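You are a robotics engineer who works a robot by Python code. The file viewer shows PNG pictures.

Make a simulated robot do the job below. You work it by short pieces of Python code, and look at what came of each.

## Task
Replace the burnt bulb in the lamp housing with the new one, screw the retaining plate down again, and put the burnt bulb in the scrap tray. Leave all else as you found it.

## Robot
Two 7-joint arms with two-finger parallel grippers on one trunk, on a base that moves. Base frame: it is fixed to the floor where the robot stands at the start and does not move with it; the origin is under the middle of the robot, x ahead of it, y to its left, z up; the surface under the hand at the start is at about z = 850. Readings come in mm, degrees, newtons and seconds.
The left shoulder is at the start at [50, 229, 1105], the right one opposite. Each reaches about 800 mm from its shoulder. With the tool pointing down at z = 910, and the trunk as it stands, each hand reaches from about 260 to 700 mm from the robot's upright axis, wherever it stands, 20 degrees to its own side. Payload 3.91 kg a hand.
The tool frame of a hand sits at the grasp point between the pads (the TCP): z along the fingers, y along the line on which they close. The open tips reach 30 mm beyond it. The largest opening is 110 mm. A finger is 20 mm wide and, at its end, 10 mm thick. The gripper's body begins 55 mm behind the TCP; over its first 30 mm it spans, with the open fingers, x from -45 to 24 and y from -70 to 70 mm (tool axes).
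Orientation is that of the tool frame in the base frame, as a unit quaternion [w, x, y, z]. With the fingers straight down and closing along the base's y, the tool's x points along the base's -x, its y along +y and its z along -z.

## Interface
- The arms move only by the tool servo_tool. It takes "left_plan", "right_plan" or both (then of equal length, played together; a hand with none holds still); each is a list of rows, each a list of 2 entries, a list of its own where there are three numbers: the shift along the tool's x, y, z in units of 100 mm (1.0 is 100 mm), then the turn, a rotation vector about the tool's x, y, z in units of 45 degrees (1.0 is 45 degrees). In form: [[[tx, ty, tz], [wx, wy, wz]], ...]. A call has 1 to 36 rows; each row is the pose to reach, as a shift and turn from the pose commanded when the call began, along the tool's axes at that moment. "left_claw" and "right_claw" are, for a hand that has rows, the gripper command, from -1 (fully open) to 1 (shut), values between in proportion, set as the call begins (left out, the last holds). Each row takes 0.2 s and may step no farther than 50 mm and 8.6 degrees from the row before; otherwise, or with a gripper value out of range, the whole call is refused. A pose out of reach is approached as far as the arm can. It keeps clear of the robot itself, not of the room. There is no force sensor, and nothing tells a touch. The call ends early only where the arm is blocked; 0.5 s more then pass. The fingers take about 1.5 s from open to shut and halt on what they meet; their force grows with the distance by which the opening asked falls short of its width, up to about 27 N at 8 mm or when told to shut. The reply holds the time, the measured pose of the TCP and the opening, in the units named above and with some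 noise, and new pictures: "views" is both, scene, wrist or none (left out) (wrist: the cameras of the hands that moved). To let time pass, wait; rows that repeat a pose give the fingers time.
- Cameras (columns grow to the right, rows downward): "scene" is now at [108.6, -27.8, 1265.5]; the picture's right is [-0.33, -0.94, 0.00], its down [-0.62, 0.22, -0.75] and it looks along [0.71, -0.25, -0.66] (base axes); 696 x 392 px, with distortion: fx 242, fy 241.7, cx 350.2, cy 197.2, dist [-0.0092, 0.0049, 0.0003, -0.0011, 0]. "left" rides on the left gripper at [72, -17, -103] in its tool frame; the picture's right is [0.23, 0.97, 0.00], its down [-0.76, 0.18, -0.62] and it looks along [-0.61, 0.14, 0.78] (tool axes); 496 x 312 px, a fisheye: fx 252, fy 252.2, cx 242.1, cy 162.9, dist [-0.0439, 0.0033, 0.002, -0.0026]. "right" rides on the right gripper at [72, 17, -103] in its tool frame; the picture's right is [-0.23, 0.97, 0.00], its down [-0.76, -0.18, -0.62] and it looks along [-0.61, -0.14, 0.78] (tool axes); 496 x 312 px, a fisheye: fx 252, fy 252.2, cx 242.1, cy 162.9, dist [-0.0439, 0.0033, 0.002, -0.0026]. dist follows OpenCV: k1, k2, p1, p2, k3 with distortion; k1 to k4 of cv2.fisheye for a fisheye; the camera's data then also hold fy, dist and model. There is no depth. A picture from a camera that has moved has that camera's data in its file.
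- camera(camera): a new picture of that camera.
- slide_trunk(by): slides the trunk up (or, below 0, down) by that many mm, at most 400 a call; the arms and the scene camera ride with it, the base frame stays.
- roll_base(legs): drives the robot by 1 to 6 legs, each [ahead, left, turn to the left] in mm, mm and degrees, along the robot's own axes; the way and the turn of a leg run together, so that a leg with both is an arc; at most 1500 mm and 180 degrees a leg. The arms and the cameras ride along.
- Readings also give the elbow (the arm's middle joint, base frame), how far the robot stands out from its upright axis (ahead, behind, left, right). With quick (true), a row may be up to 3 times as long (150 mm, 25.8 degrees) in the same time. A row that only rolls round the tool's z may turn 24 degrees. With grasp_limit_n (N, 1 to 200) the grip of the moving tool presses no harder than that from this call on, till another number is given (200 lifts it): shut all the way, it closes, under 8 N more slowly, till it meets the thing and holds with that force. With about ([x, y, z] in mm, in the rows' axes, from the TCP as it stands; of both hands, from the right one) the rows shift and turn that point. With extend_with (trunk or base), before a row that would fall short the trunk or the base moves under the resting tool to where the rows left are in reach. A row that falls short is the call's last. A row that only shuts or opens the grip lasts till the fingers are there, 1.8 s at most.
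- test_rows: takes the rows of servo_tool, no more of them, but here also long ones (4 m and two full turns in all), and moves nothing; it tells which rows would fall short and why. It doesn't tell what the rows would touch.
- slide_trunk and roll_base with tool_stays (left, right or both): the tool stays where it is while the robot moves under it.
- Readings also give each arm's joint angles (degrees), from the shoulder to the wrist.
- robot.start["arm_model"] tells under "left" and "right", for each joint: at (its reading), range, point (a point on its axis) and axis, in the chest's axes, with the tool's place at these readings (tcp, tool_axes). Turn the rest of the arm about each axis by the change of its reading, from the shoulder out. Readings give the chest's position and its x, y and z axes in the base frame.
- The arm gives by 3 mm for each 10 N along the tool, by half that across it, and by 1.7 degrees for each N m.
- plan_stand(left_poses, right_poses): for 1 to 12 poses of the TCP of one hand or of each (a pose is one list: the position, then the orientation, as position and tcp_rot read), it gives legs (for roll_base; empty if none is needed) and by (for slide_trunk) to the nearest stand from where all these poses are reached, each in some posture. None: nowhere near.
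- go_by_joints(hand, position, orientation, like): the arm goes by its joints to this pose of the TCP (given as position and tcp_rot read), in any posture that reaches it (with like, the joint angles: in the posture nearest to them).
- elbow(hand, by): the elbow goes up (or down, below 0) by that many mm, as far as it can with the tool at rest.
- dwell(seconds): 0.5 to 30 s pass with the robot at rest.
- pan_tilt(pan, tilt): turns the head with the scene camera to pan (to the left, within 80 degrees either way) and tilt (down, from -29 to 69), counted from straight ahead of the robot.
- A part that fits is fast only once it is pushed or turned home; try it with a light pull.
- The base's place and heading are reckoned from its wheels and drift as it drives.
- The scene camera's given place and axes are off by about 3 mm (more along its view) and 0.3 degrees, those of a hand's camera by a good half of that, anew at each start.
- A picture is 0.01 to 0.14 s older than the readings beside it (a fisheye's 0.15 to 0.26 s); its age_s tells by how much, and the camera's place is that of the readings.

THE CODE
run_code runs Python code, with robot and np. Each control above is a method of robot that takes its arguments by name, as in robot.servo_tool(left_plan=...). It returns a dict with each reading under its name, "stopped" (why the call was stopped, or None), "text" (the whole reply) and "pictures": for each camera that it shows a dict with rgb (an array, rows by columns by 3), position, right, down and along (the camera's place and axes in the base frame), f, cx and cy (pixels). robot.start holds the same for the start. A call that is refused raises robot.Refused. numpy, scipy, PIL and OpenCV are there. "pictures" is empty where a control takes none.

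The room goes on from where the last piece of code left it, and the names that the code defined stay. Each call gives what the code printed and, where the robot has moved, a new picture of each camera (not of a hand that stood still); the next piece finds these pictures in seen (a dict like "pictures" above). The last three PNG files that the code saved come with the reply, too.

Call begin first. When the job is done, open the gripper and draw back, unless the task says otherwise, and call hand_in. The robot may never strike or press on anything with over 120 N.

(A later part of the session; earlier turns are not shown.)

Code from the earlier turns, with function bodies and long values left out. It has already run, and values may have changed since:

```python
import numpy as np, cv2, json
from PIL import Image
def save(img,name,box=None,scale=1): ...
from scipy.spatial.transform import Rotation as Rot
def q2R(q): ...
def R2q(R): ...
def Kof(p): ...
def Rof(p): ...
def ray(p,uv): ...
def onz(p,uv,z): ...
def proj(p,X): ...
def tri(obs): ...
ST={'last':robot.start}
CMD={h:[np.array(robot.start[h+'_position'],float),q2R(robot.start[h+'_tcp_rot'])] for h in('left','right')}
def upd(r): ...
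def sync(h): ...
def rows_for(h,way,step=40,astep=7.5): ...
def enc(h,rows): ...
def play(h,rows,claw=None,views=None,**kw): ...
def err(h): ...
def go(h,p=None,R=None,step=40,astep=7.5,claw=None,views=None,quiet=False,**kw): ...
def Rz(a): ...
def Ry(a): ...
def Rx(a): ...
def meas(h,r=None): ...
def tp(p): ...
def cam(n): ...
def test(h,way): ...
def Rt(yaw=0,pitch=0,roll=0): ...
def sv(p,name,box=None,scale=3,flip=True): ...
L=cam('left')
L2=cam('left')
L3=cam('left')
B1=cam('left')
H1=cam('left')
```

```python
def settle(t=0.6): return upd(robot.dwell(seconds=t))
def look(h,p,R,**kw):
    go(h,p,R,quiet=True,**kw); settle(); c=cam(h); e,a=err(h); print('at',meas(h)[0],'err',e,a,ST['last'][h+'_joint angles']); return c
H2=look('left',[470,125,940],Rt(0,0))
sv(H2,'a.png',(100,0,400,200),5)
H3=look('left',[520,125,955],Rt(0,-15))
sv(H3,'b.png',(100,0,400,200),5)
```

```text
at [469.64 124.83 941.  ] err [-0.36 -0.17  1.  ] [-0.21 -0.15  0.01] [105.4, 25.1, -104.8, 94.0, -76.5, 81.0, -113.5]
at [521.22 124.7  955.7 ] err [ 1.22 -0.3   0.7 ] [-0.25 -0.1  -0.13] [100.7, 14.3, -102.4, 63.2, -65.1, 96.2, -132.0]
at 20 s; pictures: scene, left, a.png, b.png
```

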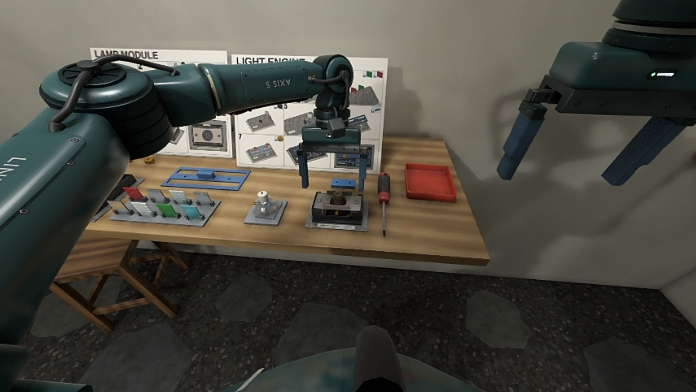

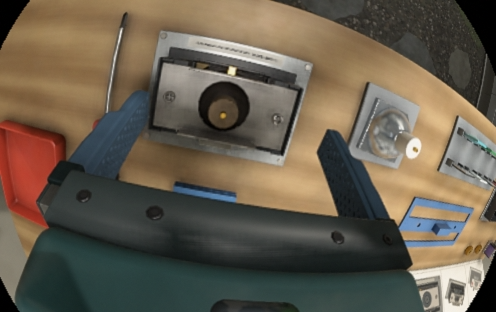

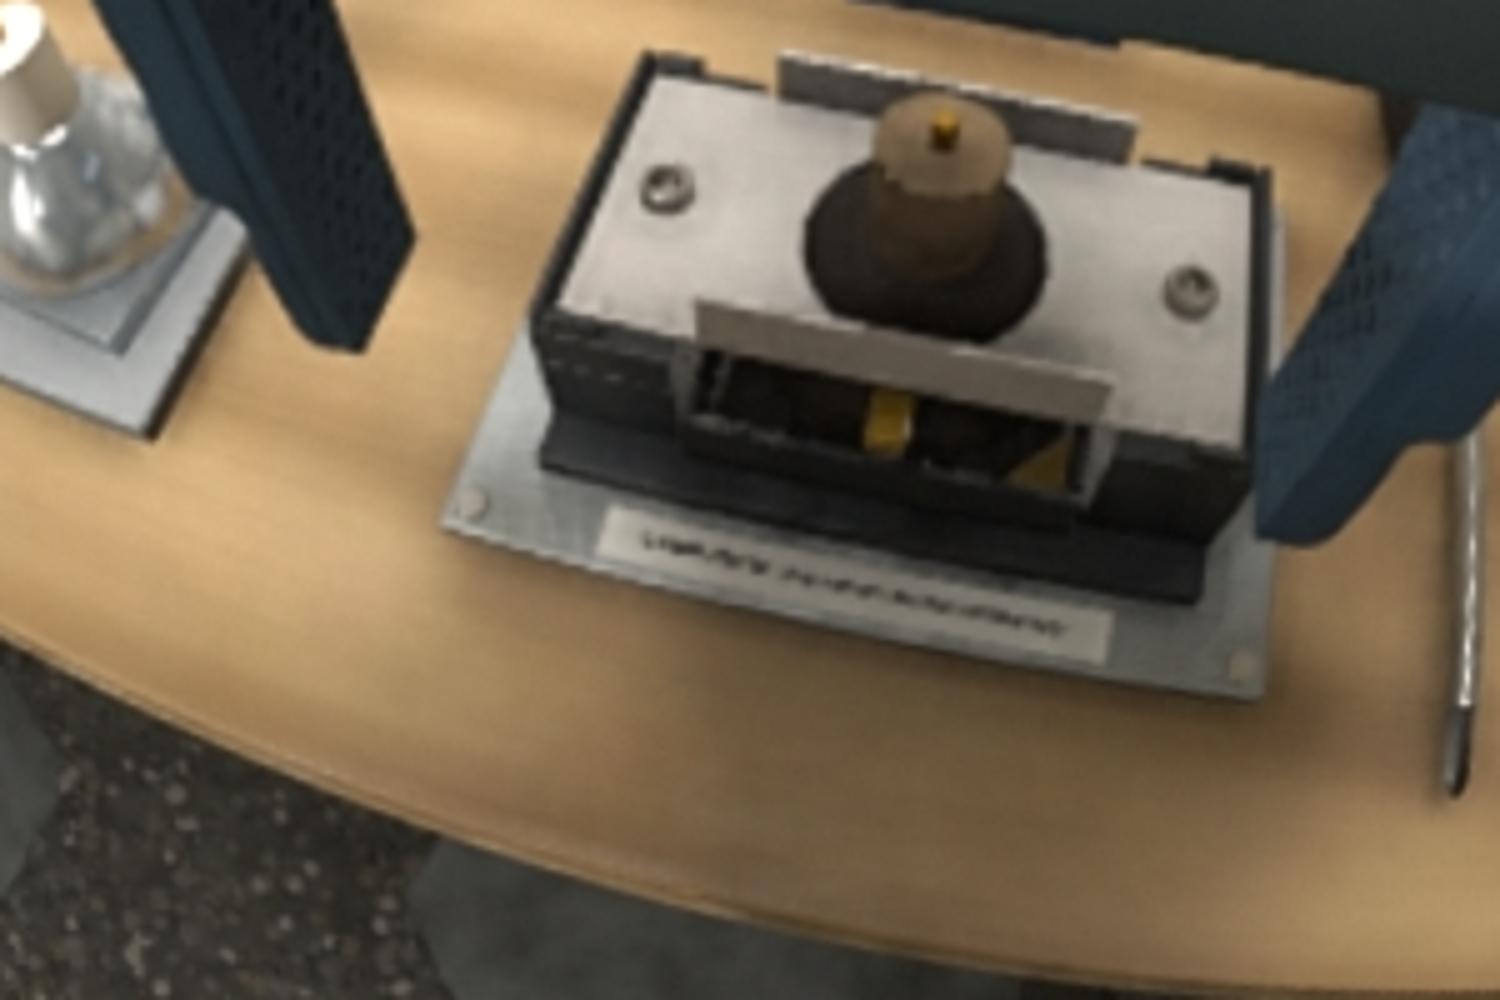

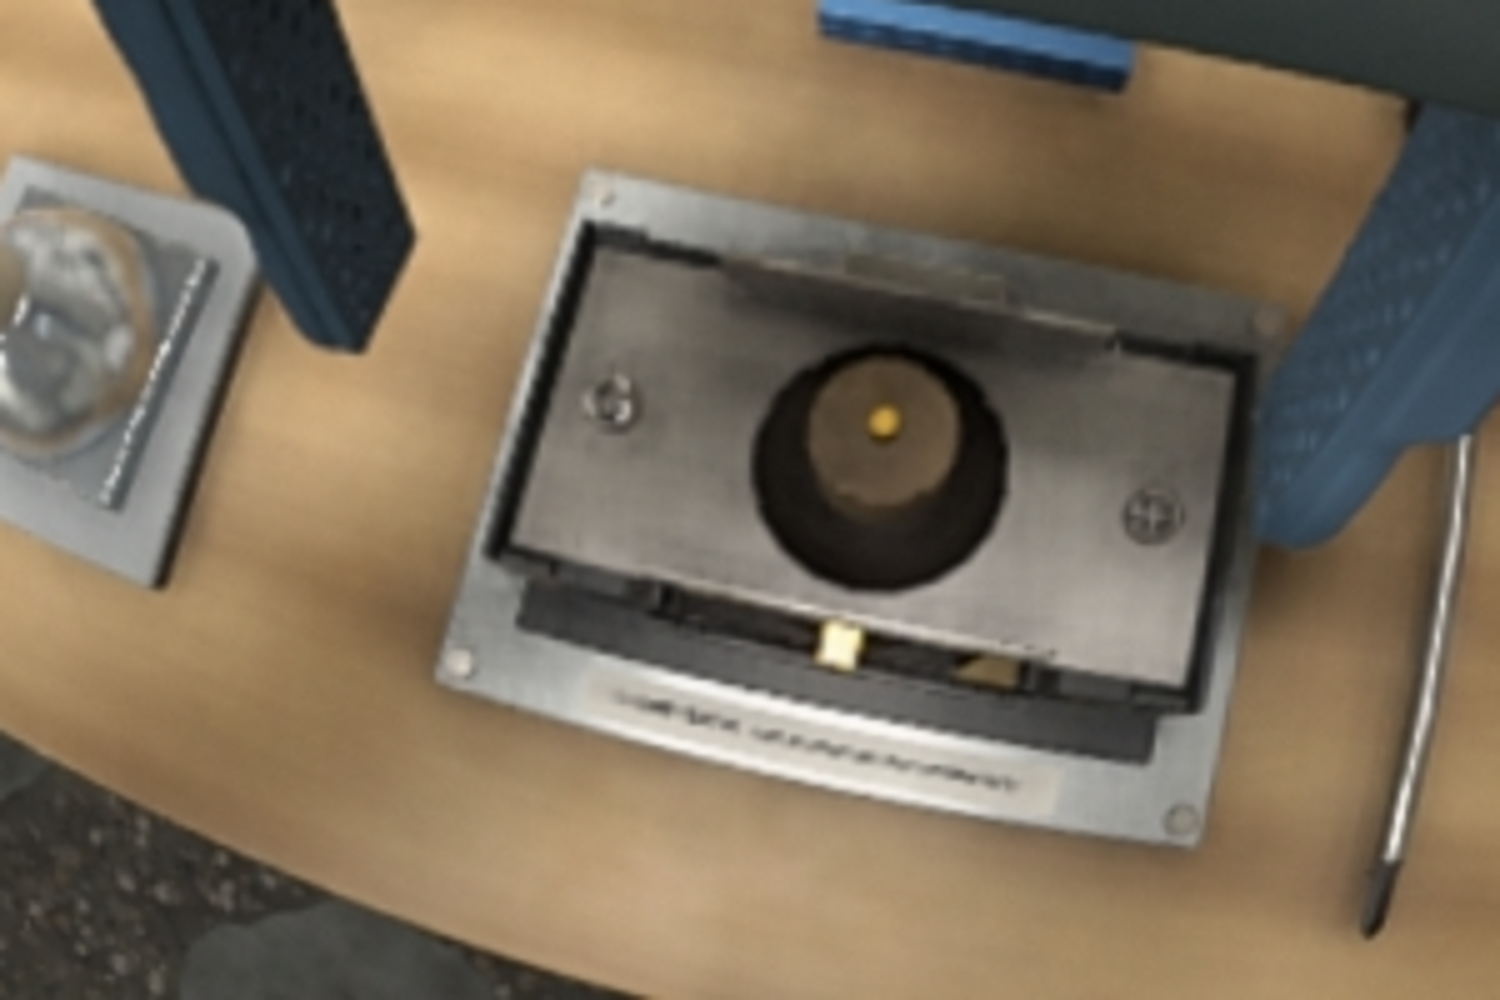

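```python
VL=[H1,H2,H3]
for p,R in [([545,125,975],Rt(0,0)),([540,135,975],Rt(45,0)),([540,125,975],Rt(90,0)),([540,125,975],Rt(135,0)),([535,125,975],Rt(180,0)),([535,115,975],Rt(225,0)),([545,110,975],Rt(270,0)),([540,150,965],Rt(90,15)),([540,110,965],Rt(90,-15))]:
    VL.append(look('left',p,R))
def sheet(ims,name,cols=3):
    w=max(i.shape[1] for i in ims);h=max(i.shape[0] for i in ims);rows=(len(ims)+cols-1)//cols
    o=np.zeros((rows*h,cols*w,3),np.uint8)
    for k,i in enumerate(ims): o[k//cols*h:k//cols*h+i.shape[0],k%cols*w:k%cols*w+i.shape[1]]=i
    Image.fromarray(o).save(name)
sheet([v['rgb'][:220] for v in VL],'a.png')
```

```text
at [544.42 123.73 975.9 ] err [-0.58 -1.27  0.9 ] [-0.32 -0.17 -0.11] [105.1, 17.5, -102.7, 71.3, -73.8, 87.0, -127.8]
at [540.92 134.27 976.1 ] err [ 0.92 -0.73  1.1 ] [ 0.06 -0.1  -0.11] [107.5, 18.9, -106.7, 73.7, -71.1, 84.5, -83.2]
at [540.74 123.   975.4 ] err [ 0.74 -2.    0.4 ] [0.16 0.03 0.04] [109.8, 16.5, -110.8, 72.6, -67.4, 82.2, -38.4]
at [540.03 124.34 974.9 ] err [ 0.03 -0.66 -0.1 ] [ 0.05  0.22 -0.01] [112.3, 15.4, -115.5, 72.6, -63.3, 79.6, 5.4]
at [535.49 124.78 975.6 ] err [ 0.49 -0.22  0.6 ] [-0.13  0.09 -0.11] [116.2, 14.4, -121.4, 74.3, -58.0, 75.9, 49.3]
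at [534.89 114.64 975.  ] err [-0.11 -0.36 -0.  ] [ 0.03  0.16 -0.  ] [118.8, 11.0, -126.4, 73.2, -52.5, 73.0, 92.6]
at [544.91 110.36 974.5 ] err [-0.09  0.36 -0.5 ] [-0.16 -0.03  0.04] [118.0, 9.0, -127.3, 69.7, -51.1, 73.3, 135.9]
at [546.71 120.42 973.5 ] err [  6.71 -29.58   8.5 ] [  -0.93   17.97 -135.22] [128.2, 1.3, -146.0, 74.2, -35.0, 60.8, 172.6]
at [519.81 148.29 984.4 ] err [-20.19  38.29  19.4 ] [  -1.11   17.39 -134.9 ] [119.3, -7.6, -147.8, 54.5, -35.8, 96.3, 169.4]
at 39 s; pictures: scene, left, a.png
```

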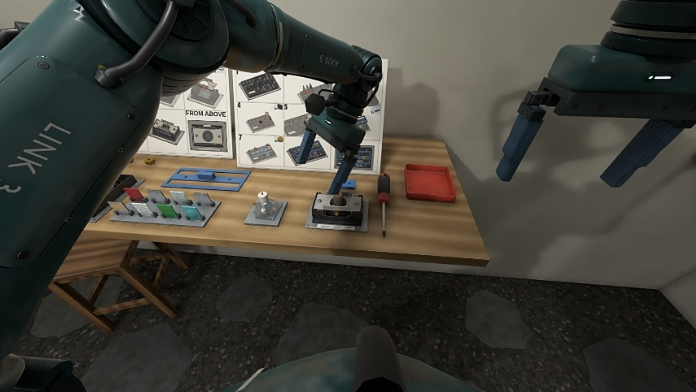

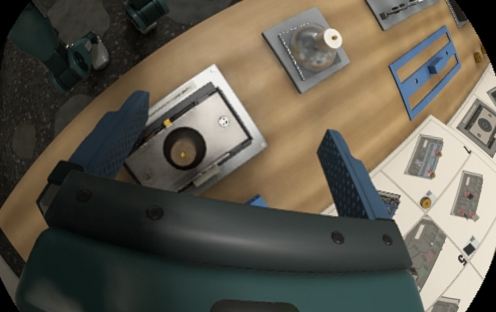

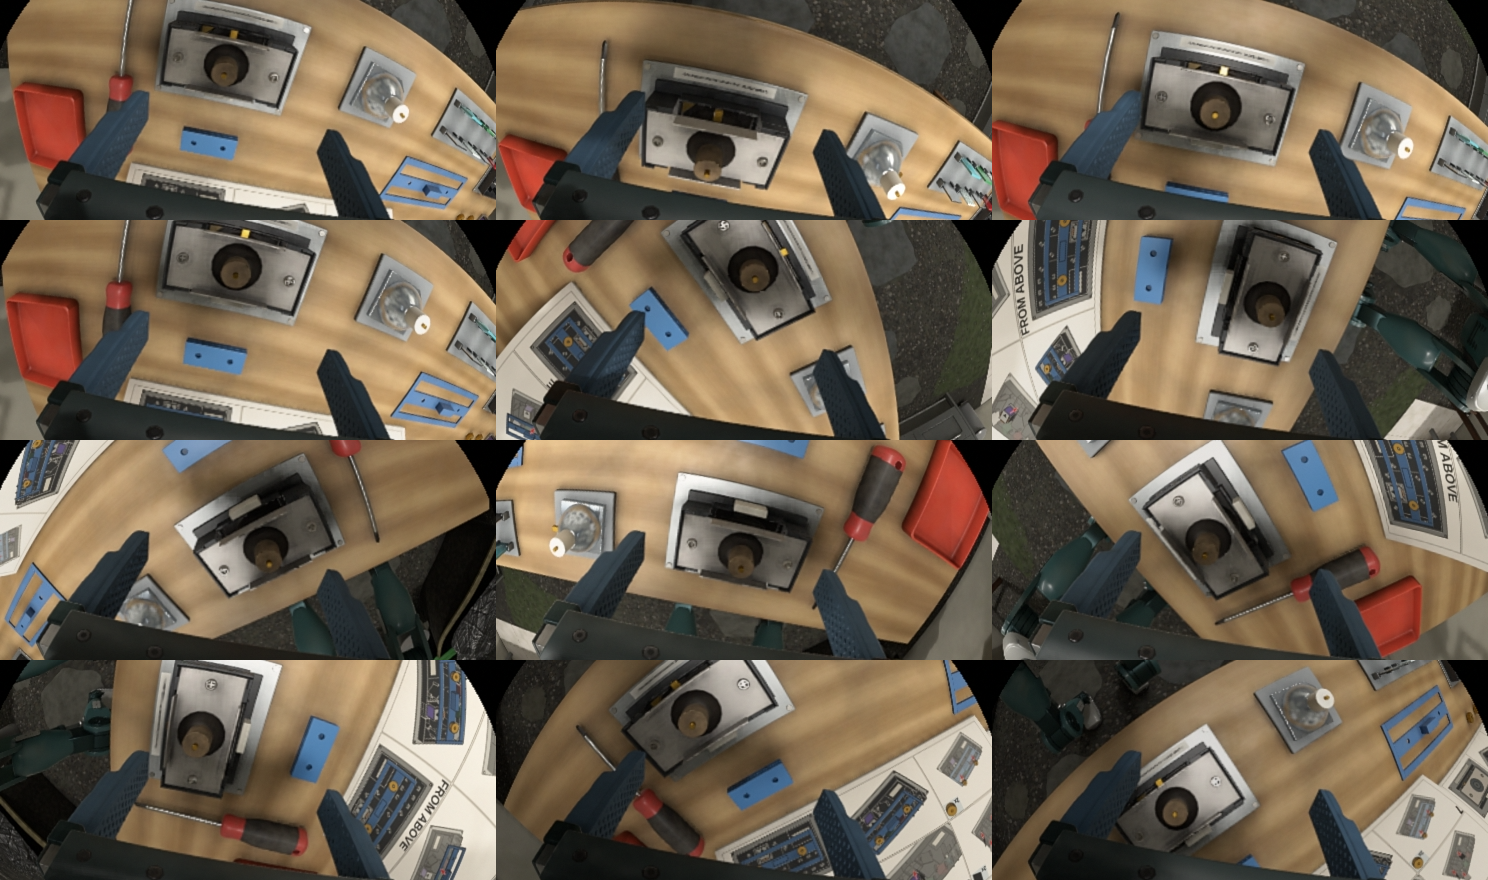

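```python
print(ST['last']['text'])
class Short(Exception): pass
def play(h,rows,claw=None,views=None,tol=12,**kw):
    r=None
    while rows:
        ch=rows[:36]
        R0=CMD[h][1]
        for i,(p,R) in enumerate(ch):
            if np.degrees(Rot.from_matrix(R0.T@R).magnitude())>170: ch=ch[:i];break
        rows=rows[len(ch):]
        a={h+'_plan':enc(h,ch)}
        if claw is not None: a[h+'_claw']=claw
        if views and not rows: a['views']=views
        r=upd(robot.servo_tool(**a,**kw))
        CMD[h]=[ch[-1][0].copy(),ch[-1][1].copy()]
        e,an=err(h)
        first=r['text'].split('clock:')[0]
        if first.strip(): print('MSG',first)
        if r.get('stopped') or 'short' in r['text'] or np.linalg.norm(e)>tol or np.linalg.norm(an)>4:
            print(r['text'],e,an); sync(h); raise Short()
    return r
sync('left'); print(CMD['left'])
go('left',CMD['left'][0]+[0,0,40])
go('left',[520,150,1020],Rt(270,0))
go('left',[520,150,1020],Rt(180,0))
go('left',[520,150,1020],Rt(90,0))
print(ST['last']['text'])
```

```text
taken
[array([519.81, 148.29, 984.4 ]), array([[-0.64,  0.72, -0.28],
       [ 0.61,  0.69,  0.38],
       [ 0.47,  0.07, -0.88]])]
left at [ 520.77  148.86 1025.2 ] err [0.96 0.57 0.8 ] [-0.01 -0.08 -0.08] open 110.0 j [121.4, -5.7, -142.9, 52.4, -38.9, 102.2, 169.2]
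left at [ 520.43  148.63 1018.  ] err [ 0.43 -1.37 -2.  ] [ 0.38 -0.26 -0.54] open 110.0 j [125.6, 17.0, -126.6, 79.2, -51.5, 76.3, 136.3]
left at [ 520.58  148.79 1018.5 ] err [ 0.58 -1.21 -1.5 ] [ 0.15 -0.21 -0.45] open 110.0 j [117.8, 21.4, -113.5, 79.3, -62.5, 83.4, 51.1]
left at [ 519.93  148.55 1018.4 ] err [-0.07 -1.45 -1.6 ] [ 0.16  0.03 -0.47] open 110.0 j [111.3, 23.3, -103.4, 79.3, -70.2, 89.4, -36.3]
clock: 47.6
left_position: [539.1, -42.0, 1018.4]
left_tcp_rot: [0.001, -0.567, 0.823, 0.001]
left_opening: 110.0
left_joint angles: [111.3, 23.3, -103.4, 79.3, -70.2, 89.4, -36.3]
left_elbow: [440.7, 241.3, 1205.2]
right_position: [272.9, -281.3, 1121.9]
right_tcp_rot: [0.001, 0.182, 0.983, 0.001]
right_opening: 110.0
right_joint angles: [108.3, 51.2, -70.6, 112.7, -64.2, 115.3, -110.5]
right_elbow: [84.0, -468.6, 1175.6]
left joints allow a turn about the tool's z of: [130.0, -220.0]
trunk travel left (down, up): [-324.0, 179.0]
robot x, y, heading: [17.9, 48.1, -20.8]
stands out: [588.0, 295.0, 402.0, 526.0]
chest position: [17.0, 45.8, 1102.8]
chest axes: [[0.9338, -0.3578, 0.0], [0.3578, 0.9338, 0.0], [0.0, 0.0, 1.0]]
head pan, tilt: [5.0, 42.0]
at 48 s; pictures: scene, left
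```

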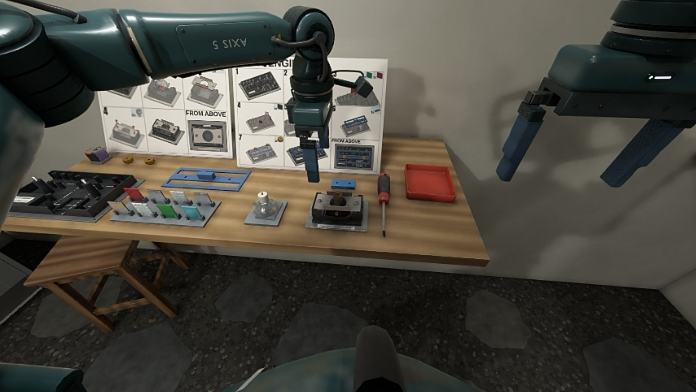

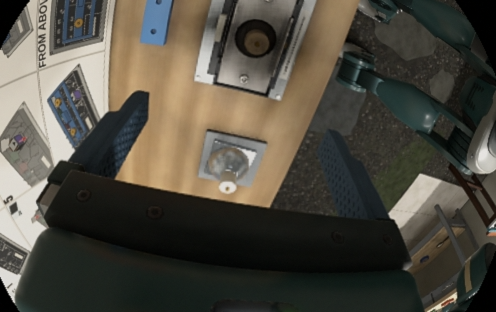

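```python
settle()
A=[];
for i in range(10):
    c=cam('left'); p,R=meas('left'); A.append(np.r_[p,np.degrees(Rot.from_matrix(R@CMD['left'][1].T).as_rotvec()),R.T@(c['position']-p)])
A=np.array(A);print(A.mean(0),A.std(0))
print(R.T@Rof(c))
VL.append(c)
def ortho(p,c,z,half=(60,90),res=0.2):
    # picture: up = +u (forward), left = +v
    us=c[0]+half[0]-np.arange(int(2*half[0]/res))*res; vs=c[1]+half[1]-np.arange(int(2*half[1]/res))*res
    V,U=np.meshgrid(vs,us); X=np.c_[U.ravel(),V.ravel(),np.full(U.size,z)]
    uv=proj(p,X).reshape(U.shape+(2,)).astype(np.float32)
    return cv2.remap(p['rgb'],uv[...,0],uv[...,1],cv2.INTER_CUBIC)
def px(xy,box=(100,0,400,200),scale=5):  # from flipped enlarged picture to pixel
    return (box[2]-xy[0]/scale-0.5, box[3]-xy[1]/scale-0.5)
F={}
for n,a,b,c_ in [('sL',(504,487),(668,186),(612,402)),('sR',(887,568),(1191,291),(1152,513)),('pin',(704,494),(944,122),(883,419)),('cFL',(373,679),(471,502),(458,661)),('cFR',(911,795),(1241,663),(1181,820))]:
    X,e=tri([(H1,px(a,scale=4)),(H2,px(b)),(H3,px(c_))]);F[n]=X;print(n,X,e)
```

```text
[ 519.86  148.74 1018.2     0.19   -0.13   -0.38   73.72  -15.61 -104.41] [0. 0. 0. 0. 0. 0. 0. 0. 0.]
[[ 0.23 -0.76 -0.61]
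 [ 0.97  0.18  0.14]
 [ 0.   -0.62  0.78]]
sL [512.94 150.91 892.28] [array([4.2, 0.3]), array([-3.3, -0.1]), array([-1.3, -0.1])]
sR [512.69  67.65 890.23] [array([4. , 0.1]), array([-3.7, -0.4]), array([-0.7,  0.4])]
pin [512.95 109.64 917.79] [array([5.1, 0.7]), array([-4.4, -0.4]), array([-1.2, -0.3])]
cFL [466.14 173.75 860.73] [array([3.8, 0.7]), array([-2.9, -0.1]), array([-1.3, -0.6])]
cFR [465.31  46.06 858.53] [array([ 3.7, -0.2]), array([-3.8, -0.4]), array([-0.4,  0.7])]
at 48 s; pictures: scene
```

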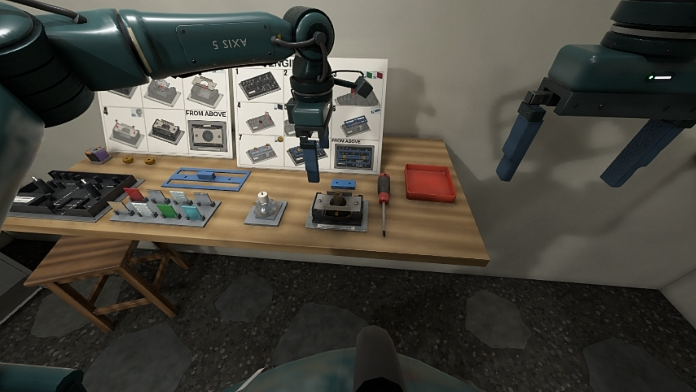

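```python
r=robot.camera(camera='left'); print({k:v for k,v in r.items() if k!='pictures'})
A=[]
for i in range(8):
    settle(0.5); c=cam('left'); p,R=meas('left'); A.append(np.r_[p,np.degrees(Rot.from_matrix(R@CMD['left'][1].T).as_rotvec()),R.T@(c['position']-p),c['position'],c['age_s']])
A=np.array(A);print(A)
for v in VL:
    p,R=v['tcp']; print(R.T@(v['position']-p), np.degrees(Rot.from_matrix(R.T@Rof(v)).as_rotvec()))
```

```text
{'stopped': None, 'text': 'taken', 'taken': ''}
[[ 519.86  148.74 1018.3     0.19   -0.13   -0.38   73.68  -15.7  -104.51  534.84   74.61 1122.6     0.23]
 [ 519.89  148.64 1018.3     0.19   -0.13   -0.38   73.59  -15.67 -104.41  534.84   74.61 1122.5     0.23]
 [ 519.89  148.64 1018.2     0.19   -0.13   -0.38   73.63  -15.57 -104.51  534.74   74.57 1122.5     0.21]
 [ 519.89  148.64 1018.2     0.19   -0.13   -0.38   73.63  -15.57 -104.51  534.74   74.57 1122.5     0.22]
 [ 519.89  148.64 1018.3     0.19   -0.13   -0.38   73.63  -15.57 -104.41  534.74   74.57 1122.5     0.23]
 [ 519.89  148.64 1018.3     0.19   -0.13   -0.38   73.63  -15.57 -104.41  534.74   74.57 1122.5     0.23]
 [ 519.89  148.64 1018.3     0.19   -0.13   -0.38   73.63  -15.57 -104.41  534.74   74.57 1122.5     0.24]
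 [ 519.89  148.64 1018.3     0.19   -0.13   -0.38   73.63  -15.57 -104.41  534.74   74.57 1122.5     0.21]]
[  72.91  -16.45 -103.29] [-32.64 -25.67  73.76]
[  71.29  -17.06 -104.53] [-32.54 -25.7   73.8 ]
[  74.37  -19.56 -105.03] [-32.48 -25.62  73.69]
[  72.04  -16.65 -104.33] [-32.59 -25.63  73.85]
[  72.9   -17.73 -104.24] [-32.41 -25.9   73.79]
[  72.64  -16.14 -103.91] [-32.51 -25.79  73.81]
[  72.88  -14.87 -103.68] [-32.41 -25.77  73.58]
[  71.85  -15.59 -104.65] [-32.39 -25.7   73.67]
[  72.84  -15.55 -103.17] [-32.77 -25.78  73.77]
[  71.12  -16.21 -103.61] [-32.5  -25.88  73.96]
[  70.84  -18.27 -103.47] [-32.47 -25.95  73.82]
[  71.29  -18.7  -104.41] [-32.44 -25.66  73.78]
[  73.72  -15.61 -104.41] [-32.55 -25.9   73.67]
at 52 s; pictures: scene
```

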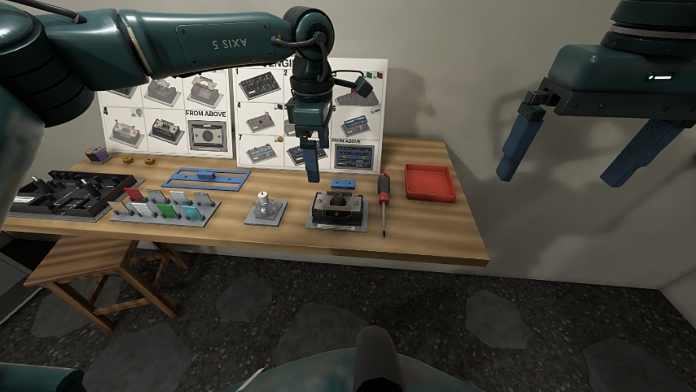

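```python
VL=VL[1:]
for n,a,b in [('sL',(668,186),(612,402)),('sR',(1191,291),(1152,513)),('pin',(944,122),(883,419)),('cFL',(471,502),(458,661)),('cFR',(1241,663),(1181,820))]:
    X,e=tri([(H2,px(a)),(H3,px(b))]);F[n]=X;print(n,X,e)
F['cBL']=onz(H3,px((598,191)),F['cFL'][2]);F['cBR']=onz(H3,px((1266,320)),F['cFL'][2])
F['hL']=onz(VL[2],(230,141.5),864);F['hR']=onz(VL[2],(198.5,135.5),864)
F['pin2']=tri([(H3,(413,149)),(VL[2],(425,105)),(VL[10],(332,33))])[0]
print(F)
def grid(V,F,name,half=8,res=0.125,keys=None):
    keys=keys or list(F); ims=[]
    for k in keys:
        for v in V:
            o=ortho(v,F[k],F[k][2],(half,half),res).copy(); n=o.shape[0]//2
            for a,b in [((n,0),(n,12)),((n,2*n-12),(n,2*n)),((0,n),(12,n)),((2*n-12,n),(2*n,n))]: cv2.line(o,a,b,(0,255,0),1)
            o[n,n]=(255,0,0); o[0]=0;o[:,0]=0
            ims.append(o)
    sheet(ims,name,len(V))
grid(VL,F,'a.png')
```

```text
sL [512.94 152.91 891.56] [array([-0.9, -0.2]), array([1. , 0.2])]
sR [512.27  69.49 890.58] [array([-1.5, -0.2]), array([1.6, 0.3])]
pin [513.1  111.57 917.26] [array([-1.6, -0.3]), array([1.7, 0.3])]
cFL [466.19 176.25 858.89] [array([-0.6, -0.2]), array([0.6, 0.1])]
cFR [464.83  48.16 859.64] [array([-1.8, -0.2]), array([1.6, 0.4])]
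{'sL': array([512.94, 152.91, 891.56]), 'sR': array([512.27,  69.49, 890.58]), 'pin': array([513.1 , 111.57, 917.26]), 'cFL': array([466.19, 176.25, 858.89]), 'cFR': array([464.83,  48.16, 859.64]), 'cBL': array([558.93, 174.09, 858.89]), 'cBR': array([557.87,  44.7 , 858.89]), 'hL': array([615.65, 127.51, 864.  ]), 'hR': array([615.47,  94.4 , 864.  ]), 'pin2': array([498.3 , 270.45, 922.29])}
at 52 s; pictures: a.png
```

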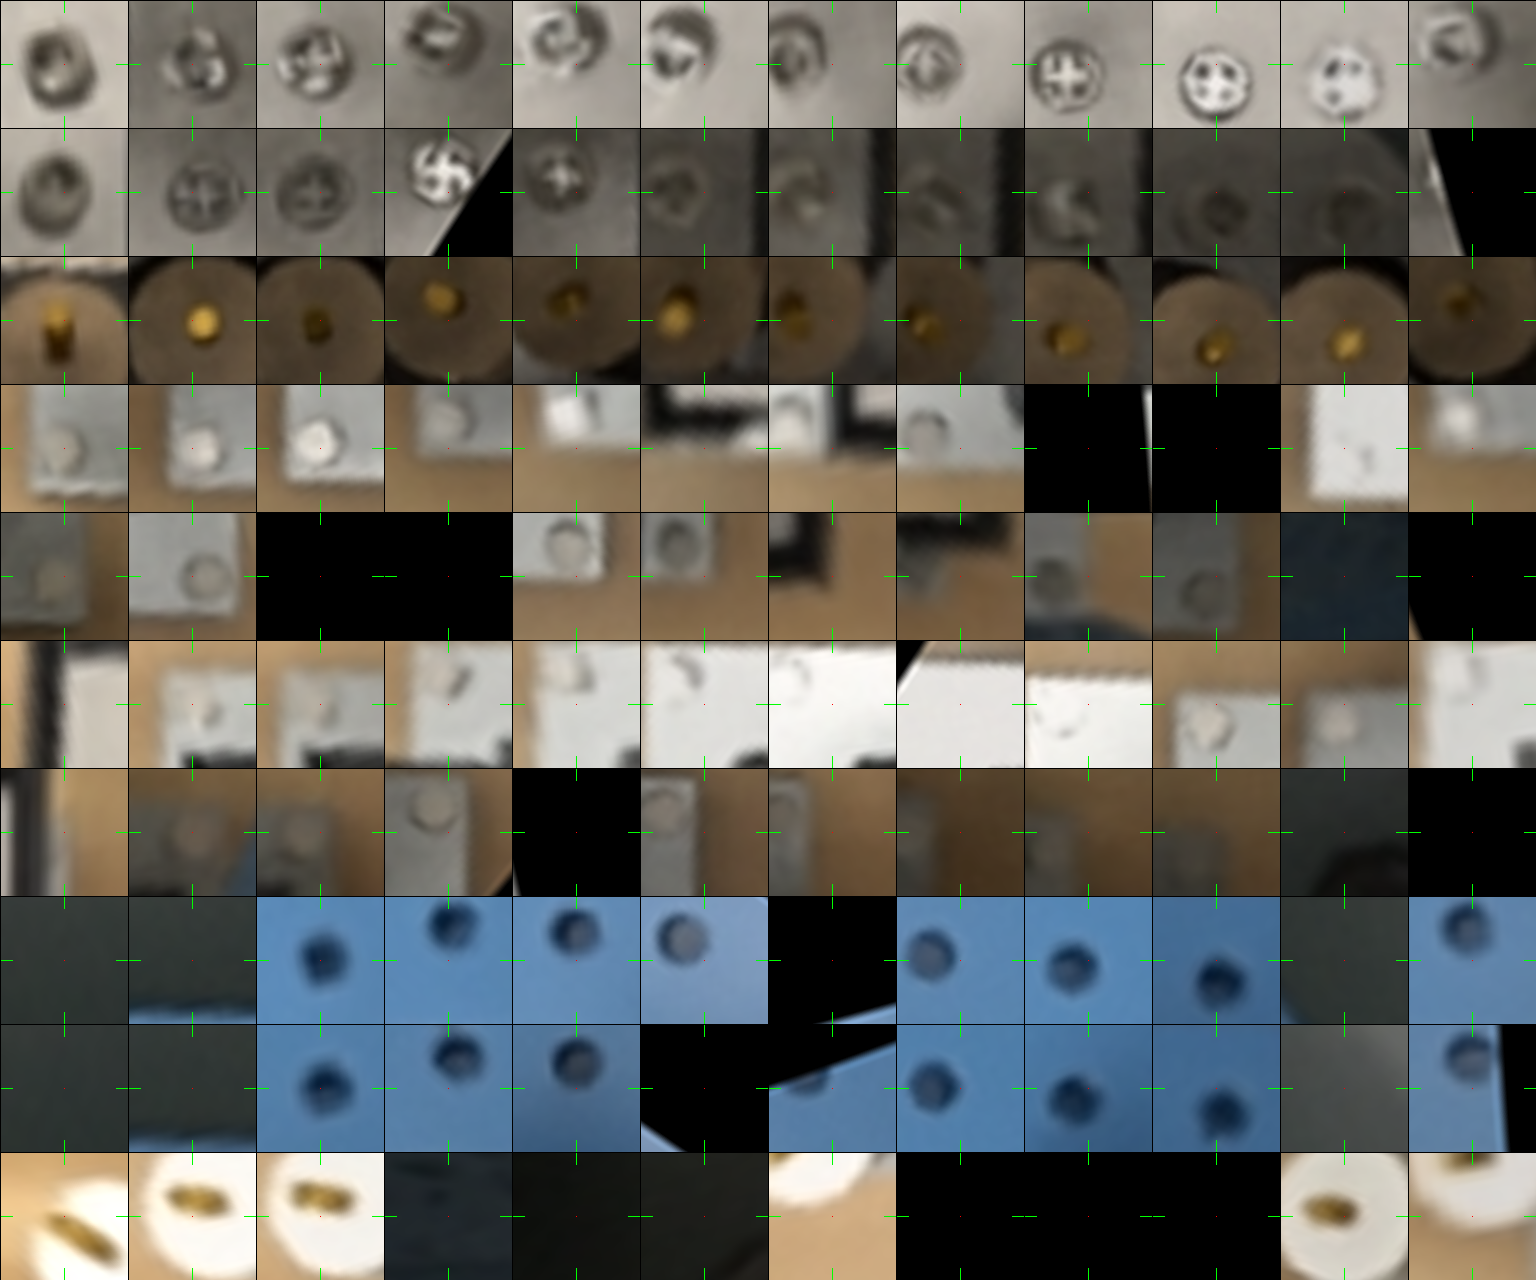

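```python
from scipy.optimize import least_squares
def g2obs(V,F,clicks,half=8,res=0.125,keys=None):
    keys=keys or list(F); n=int(2*half/res); O=[]
    for k,d in clicks.items():
        row=keys.index(k)
        for i,(x,y) in d.items():
            X=F[k]+np.array([half-(y-row*n)*res,half-(x-i*n)*res,0]); O.append((k,V[i],proj(V[i],X)))
    return O
cl={'sL':{0:(59,70),1:(199,64),2:(315,63),3:(445,37),4:(570,39),5:(682,45),6:(793,54),7:(927,63),8:(1066,74),9:(1215,84),10:(1343,84),11:(1465,41)},
'sR':{0:(55,195),1:(203,197),2:(313,193),3:(443,173),4:(555,176),9:(1215,212),10:(1350,215)},
'pin':{0:(59,333),1:(203,322),2:(317,326),3:(443,299),4:(567,299),5:(678,311),6:(794,316),7:(924,323),8:(1066,338),9:(1215,347),10:(1346,343),11:(1462,299)},
'cFL':{0:(62,450),1:(201,448),2:(318,443),3:(449,421),4:(568,413),7:(926,433),11:(1459,417)},
'cFR':{0:(55,581),1:(206,578),4:(568,544),5:(679,545),8:(1054,580),9:(1206,592)},
'cBL':{9:(1208,727),10:(1335,724),3:(446,675),1:(199,708)},
'cBR':{3:(433,806),5:(662,808),1:(198,836),2:(305,833)},
'hL':{2:(324,960),3:(453,924),4:(574,930),5:(682,939),7:(930,955),8:(1072,968),9:(1220,982),11:(1466,928)},
'hR':{2:(326,1090),3:(458,1057),4:(577,1062),7:(933,1086),8:(1075,1100),9:(1223,1113),11:(1469,1056)},
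'pin2':{0:(83,1236),1:(197,1200),2:(322,1196),10:(1331,1210)}}
OL=g2obs(VL,F,cl)
NOM={'left':(np.array([72,-17,-103.]),np.array([[.228,-.762,-.606],[.974,.178,.142],[0,-.623,.782]])),'right':(np.array([72,17,-103.]),np.array([[-.228,-.762,-.606],[.974,-.178,-.142],[0,-.623,.782]]))}
for h in NOM:
    U,S,Vt=np.linalg.svd(NOM[h][1]);NOM[h]=(NOM[h][0],U@Vt)
def setpose(v,pos,R):
    q=dict(v);q['position']=pos;q['right'],q['down'],q['along']=R.T;return q
def corr(v,x,mode,h='left'):
    if mode=='cam': R=Rof(v);p=v['position']
    else:
        pt,Rt_=v['tcp'];R=Rt_@NOM[h][1];p=pt+Rt_@NOM[h][0]
    return setpose(v,p+R@x[:3],R@Rot.from_rotvec(np.radians(x[3:6])).as_matrix())
def ba(O,F,mode,h='left'):
    keys=sorted({o[0] for o in O})
    def res(x):
        X={k:x[6+3*i:9+3*i] for i,k in enumerate(keys)}
        return np.r_[np.concatenate([proj(corr(v,x,mode,h),X[k])-uv for k,v,uv in O]),x[:3]/5,x[3:6]/0.5]
    s=least_squares(res,np.r_[np.zeros(6),np.concatenate([F[k] for k in keys])],loss='soft_l1')
    print(mode,'rms',np.sqrt(np.mean(s.fun[:-6]**2)),s.x[:6])
    return s.x[:6],{k:s.x[6+3*i:9+3*i] for i,k in enumerate(keys)},s.fun[:-6].reshape(-1,2)
for mode in('cam','tcp'):
    x,X,rs=ba(OL,F,mode);print(X)
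    for i,v in enumerate(VL): print(i,np.mean([rs[j] for j,o in enumerate(OL) if o[1] is v],0),end='; ')
    print()
```

```text
cam rms 0.7662741711991918 [ 2.09 -0.11  0.28 -0.15  0.12 -0.11]
{'cBL': array([560.14, 177.46, 854.39]), 'cBR': array([559.03,  47.91, 857.06]), 'cFL': array([466.85, 179.34, 855.49]), 'cFR': array([465.18,  49.2 , 856.06]), 'hL': array([617.59, 129.13, 861.95]), 'hR': array([617.56,  95.28, 861.41]), 'pin': array([512.92, 113.47, 915.62]), 'pin2': array([501.02, 279.35, 915.48]), 'sL': array([513.3 , 155.21, 889.67]), 'sR': array([512.04,  71.8 , 891.05])}
0 [-1.35 -0.28]; 1 [0.77 0.49]; 2 [-0.84 -0.11]; 3 [ 0.97 -1.1 ]; 4 [-0.22  0.18]; 5 [-0.58 -0.52]; 6 [ 0.24 -0.14]; 7 [-0.81  0.38]; 8 [-0.39  0.08]; 9 [1.08 0.4 ]; 10 [0.79 0.16]; 11 [0.03 0.16]; 
tcp rms 0.6476904626693732 [ 2.59 -2.1   0.57 -0.39  0.03  0.15]
{'cBL': array([561.28, 180.33, 850.27]), 'cBR': array([558.74,  48.84, 854.27]), 'cFL': array([466.58, 180.61, 852.18]), 'cFR': array([464.67,  50.3 , 851.69]), 'hL': array([618.26, 130.06, 857.93]), 'hR': array([618.01,  95.81, 857.44]), 'pin': array([512.64, 114.77, 911.83]), 'pin2': array([502.32, 283.73, 909.81]), 'sL': array([513.27, 156.93, 885.94]), 'sR': array([511.99,  72.6 , 885.97])}
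0 [-0.05  0.17]; 1 [-0.04 -1.13]; 2 [0.85 0.37]; 3 [-0.15 -0.83]; 4 [-0.21  0.79]; 5 [-0.15 -0.77]; 6 [-0.29 -0.09]; 7 [ 0.36 -0.57]; 8 [-0.3  -0.05]; 9 [-0.53  0.59]; 10 [0.05 0.67]; 11 [0.54 0.66];
at 52 s; pictures: none, as the robot has not moved
```

```python
xc,Fc,_=ba(OL,F,'cam'); xt,Ft,_=ba(OL,F,'tcp')
CAL={'left':(xc,xt)}
def fix(v,h='left'):
    a=corr(v,CAL[h][0],'cam',h);b=corr(v,CAL[h][1],'tcp',h)
    Rm=Rot.from_matrix([Rof(a),Rof(b)]).mean().as_matrix()
    return setpose(v,(a['position']+b['position'])/2,Rm)
VLf=[fix(v) for v in VL]
for k in F:
    X,e=tri([(fix(v),uv) for kk,v,uv in OL if kk==k]);F[k]=X;print(k,X,np.sqrt(np.mean(np.square(e))))
def ogrid(p,c,z,half=(60,90),res=0.2,g=10):
    o=ortho(p,c,z,half,res).copy()
    for u in np.arange(np.ceil((c[0]-half[0])/g)*g,c[0]+half[0],g):
        y=int(round((c[0]+half[0]-u)/res))
        cv2.line(o,(0,y),(8,y),(0,255,0),1); cv2.putText(o,str(int(u)),(10,y+4),0,0.35,(0,255,0),1)
        for v in np.arange(np.ceil((c[1]-half[1])/g)*g,c[1]+half[1],g):
            x=int(round((c[1]+half[1]-v)/res)); cv2.circle(o,(x,y),1,(0,255,0),-1)
    for i,v in enumerate(np.arange(np.ceil((c[1]-half[1])/g)*g,c[1]+half[1],g)):
        x=int(round((c[1]+half[1]-v)/res)); cv2.line(o,(x,0),(x,8),(0,255,0),1); cv2.putText(o,str(int(v)),(x-10,20+10*(i%2)),0,0.35,(0,255,0),1)
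    return o
sheet([ogrid(VLf[i],(555,10),861,(125,40),0.25) for i in(1,2,6,7,8)],'a.png',5)
```

```text
cam rms 0.7662741711991918 [ 2.09 -0.11  0.28 -0.15  0.12 -0.11]
tcp rms 0.6476904626693732 [ 2.59 -2.1   0.57 -0.39  0.03  0.15]
sL [513.3  156.03 887.82] 0.5556527692723218
sR [511.96  72.2  888.63] 0.4855041562276122
pin [512.8  114.13 913.85] 0.6680194607943694
cFL [466.76 179.91 853.88] 0.276457178290909
cFR [464.91  49.76 853.91] 0.4627814458971607
cBL [560.69 178.88 852.67] 0.5255949010407159
cBR [558.81  48.33 855.9 ] 0.5255949010407159
hL [617.92 129.6  860.07] 0.5135659646043534
hR [617.76  95.56 859.53] 0.406201920231798
pin2 [501.7  281.55 912.62] 0.30000000000000004
at 52 s; pictures: a.png
```

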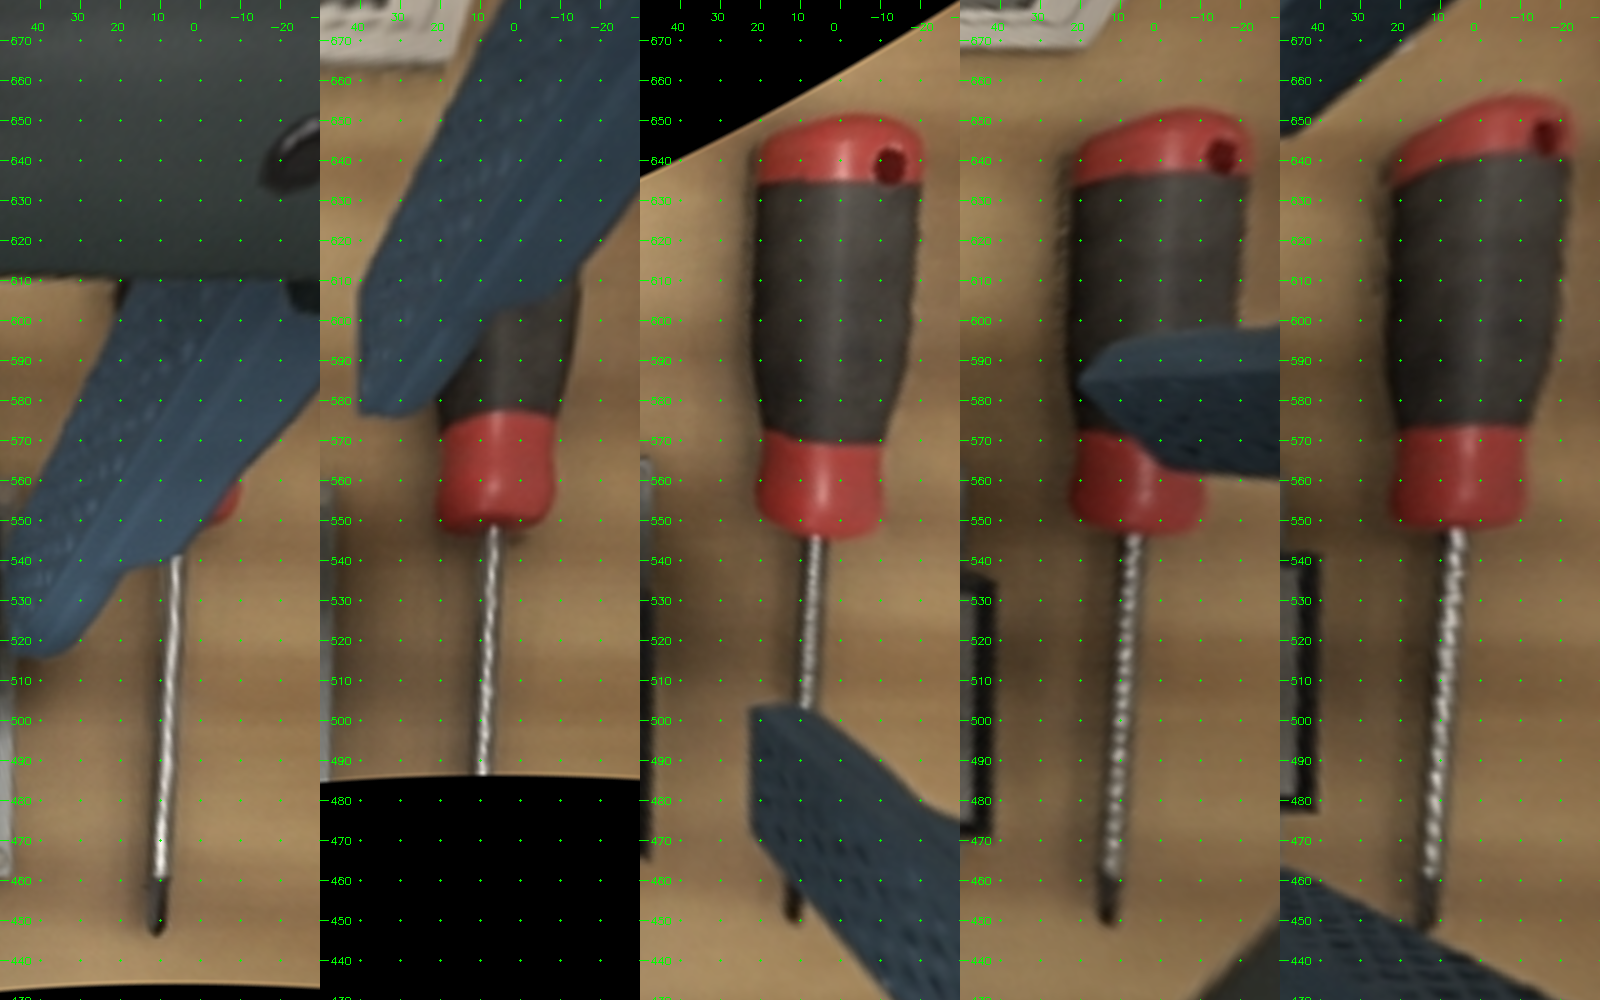

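```python
go('left',[450,400,1050],Rt(20,0))
go('right',[480,0,1040],Rt(0,0))
VR=[]
for p,R in [([560,10,965],Rt(0,0)),([480,10,945],Rt(0,0)),([470,110,945],Rt(0,0)),([540,110,975],Rt(0,0)),([540,110,975],Rt(-45,0)),([530,110,975],Rt(-90,0)),([530,110,975],Rt(-135,0)),([545,110,985],Rt(-180,0)),([545,110,975],Rt(-225,0))]:
    VR.append(look('right',p,R))
sheet([v['rgb'][:220] for v in VR],'a.png')
```

```text
left at [ 450.26  403.02 1050.6 ] err [0.26 3.02 0.6 ] [ 0.12 -0.32 -0.52] open 110.0 j [116.5, 63.9, -99.8, 96.5, -77.2, 102.4, -126.8]
right at [ 480.33    0.56 1038.8 ] err [ 0.33  0.56 -1.2 ] [-0.23 -0.04  0.01] open 110.0 j [106.4, 18.0, -90.2, 82.3, -75.3, 97.0, -115.3]
at [563.43  11.2  965.8 ] err [3.43 1.2  0.8 ] [-0.07 -0.25 -0.22] [98.1, 8.1, -94.1, 59.0, -81.8, 91.5, -129.6]
at [481.51  10.29 946.9 ] err [1.51 0.29 1.9 ] [-0.09 -0.13 -0.11] [98.6, 17.6, -95.7, 85.7, -81.8, 87.6, -112.8]
at [469.85 112.22 942.8 ] err [-0.15  2.22 -2.2 ] [-0.07 -0.25 -0.11] [97.5, 0.7, -94.7, 73.3, -81.7, 87.8, -108.3]
at [540.36 111.12 973.2 ] err [ 0.36  1.12 -1.8 ] [ 0.02 -0.11 -0.11] [98.6, -7.9, -93.5, 47.0, -80.8, 92.4, -125.5]
at [542.84 110.76 974.  ] err [ 2.84  0.76 -1.  ] [-0.25 -0.06 -0.1 ] [99.2, -8.1, -94.6, 46.5, -79.5, 92.1, -81.0]
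at [532.38 110.18 975.3 ] err [2.38 0.18 0.3 ] [-0.25  0.04 -0.12] [101.0, -6.4, -97.5, 51.1, -76.0, 90.4, -33.6]
at [530.76 110.54 974.9 ] err [ 0.76  0.54 -0.1 ] [ 0.06 -0.1  -0.11] [101.9, -6.5, -99.4, 51.5, -74.1, 89.1, 11.3]
at [547.73 110.24 985.5 ] err [2.73 0.24 0.5 ] [ 0.02 -0.11 -0.11] [103.0, -9.4, -101.2, 43.8, -71.6, 90.2, 51.5]
at [546.15 111.04 974.7 ] err [ 1.15  1.04 -0.3 ] [-0.02 -0.11 -0.1 ] [103.1, -9.4, -104.0, 44.6, -69.6, 88.2, 96.6]
at 74 s; pictures: scene, right, left, a.png
```

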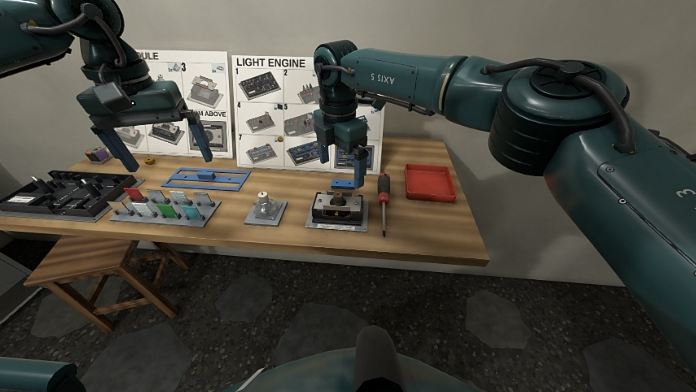

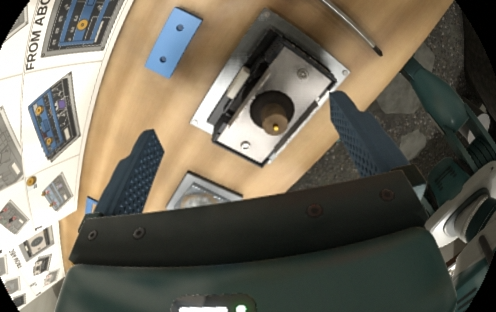

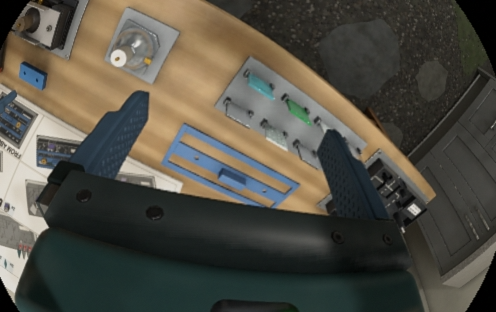

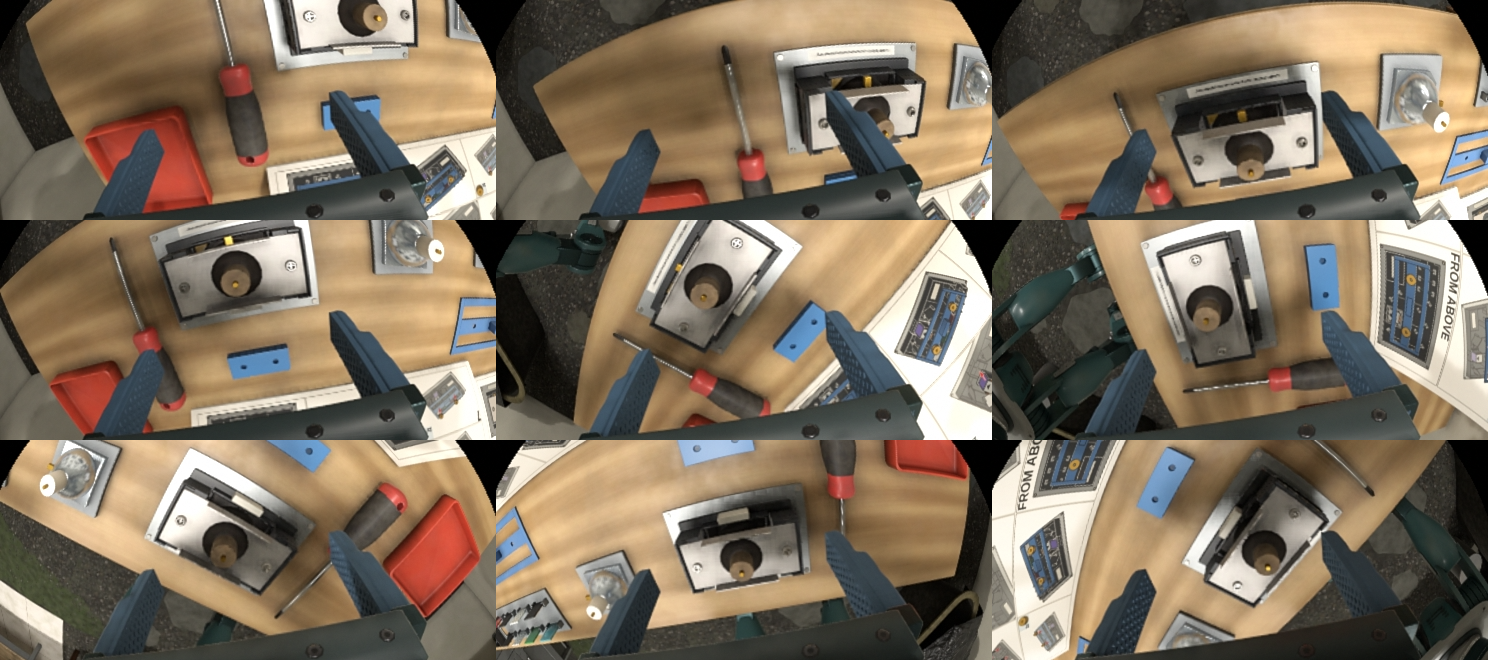

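```python
grid(VR,F,'a.png')
ims=[ortho(v,(469.5,115),853,(9,50),0.1) for v in [VLf[0],VLf[1],VR[1],VR[2],VR[3]]]
sheet(ims,'b.png',1)
for v in VR:
    p,R=v['tcp']; print(R.T@(v['position']-p), np.degrees(Rot.from_matrix(R.T@Rof(v)).as_rotvec()))
```

```text
[  75.88   16.45 -104.35] [-27.38 -34.45  98.66]
[  72.49   18.44 -102.6 ] [-27.38 -34.5   98.8 ]
[  72.49   16.47 -103.53] [-27.29 -34.46  98.79]
[  72.37   18.8  -104.14] [-27.27 -34.69  98.74]
[  74.24   15.64 -103.12] [-27.45 -34.51  98.74]
[  72.1    15.48 -104.43] [-27.34 -34.54  98.67]
[  73.84   16.66 -104.25] [-27.67 -34.44  98.63]
[  70.43   15.87 -103.97] [-27.49 -34.48  98.77]
[  72.72   17.22 -104.2 ] [-27.45 -34.53  98.8 ]
at 74 s; pictures: a.png, b.png
```

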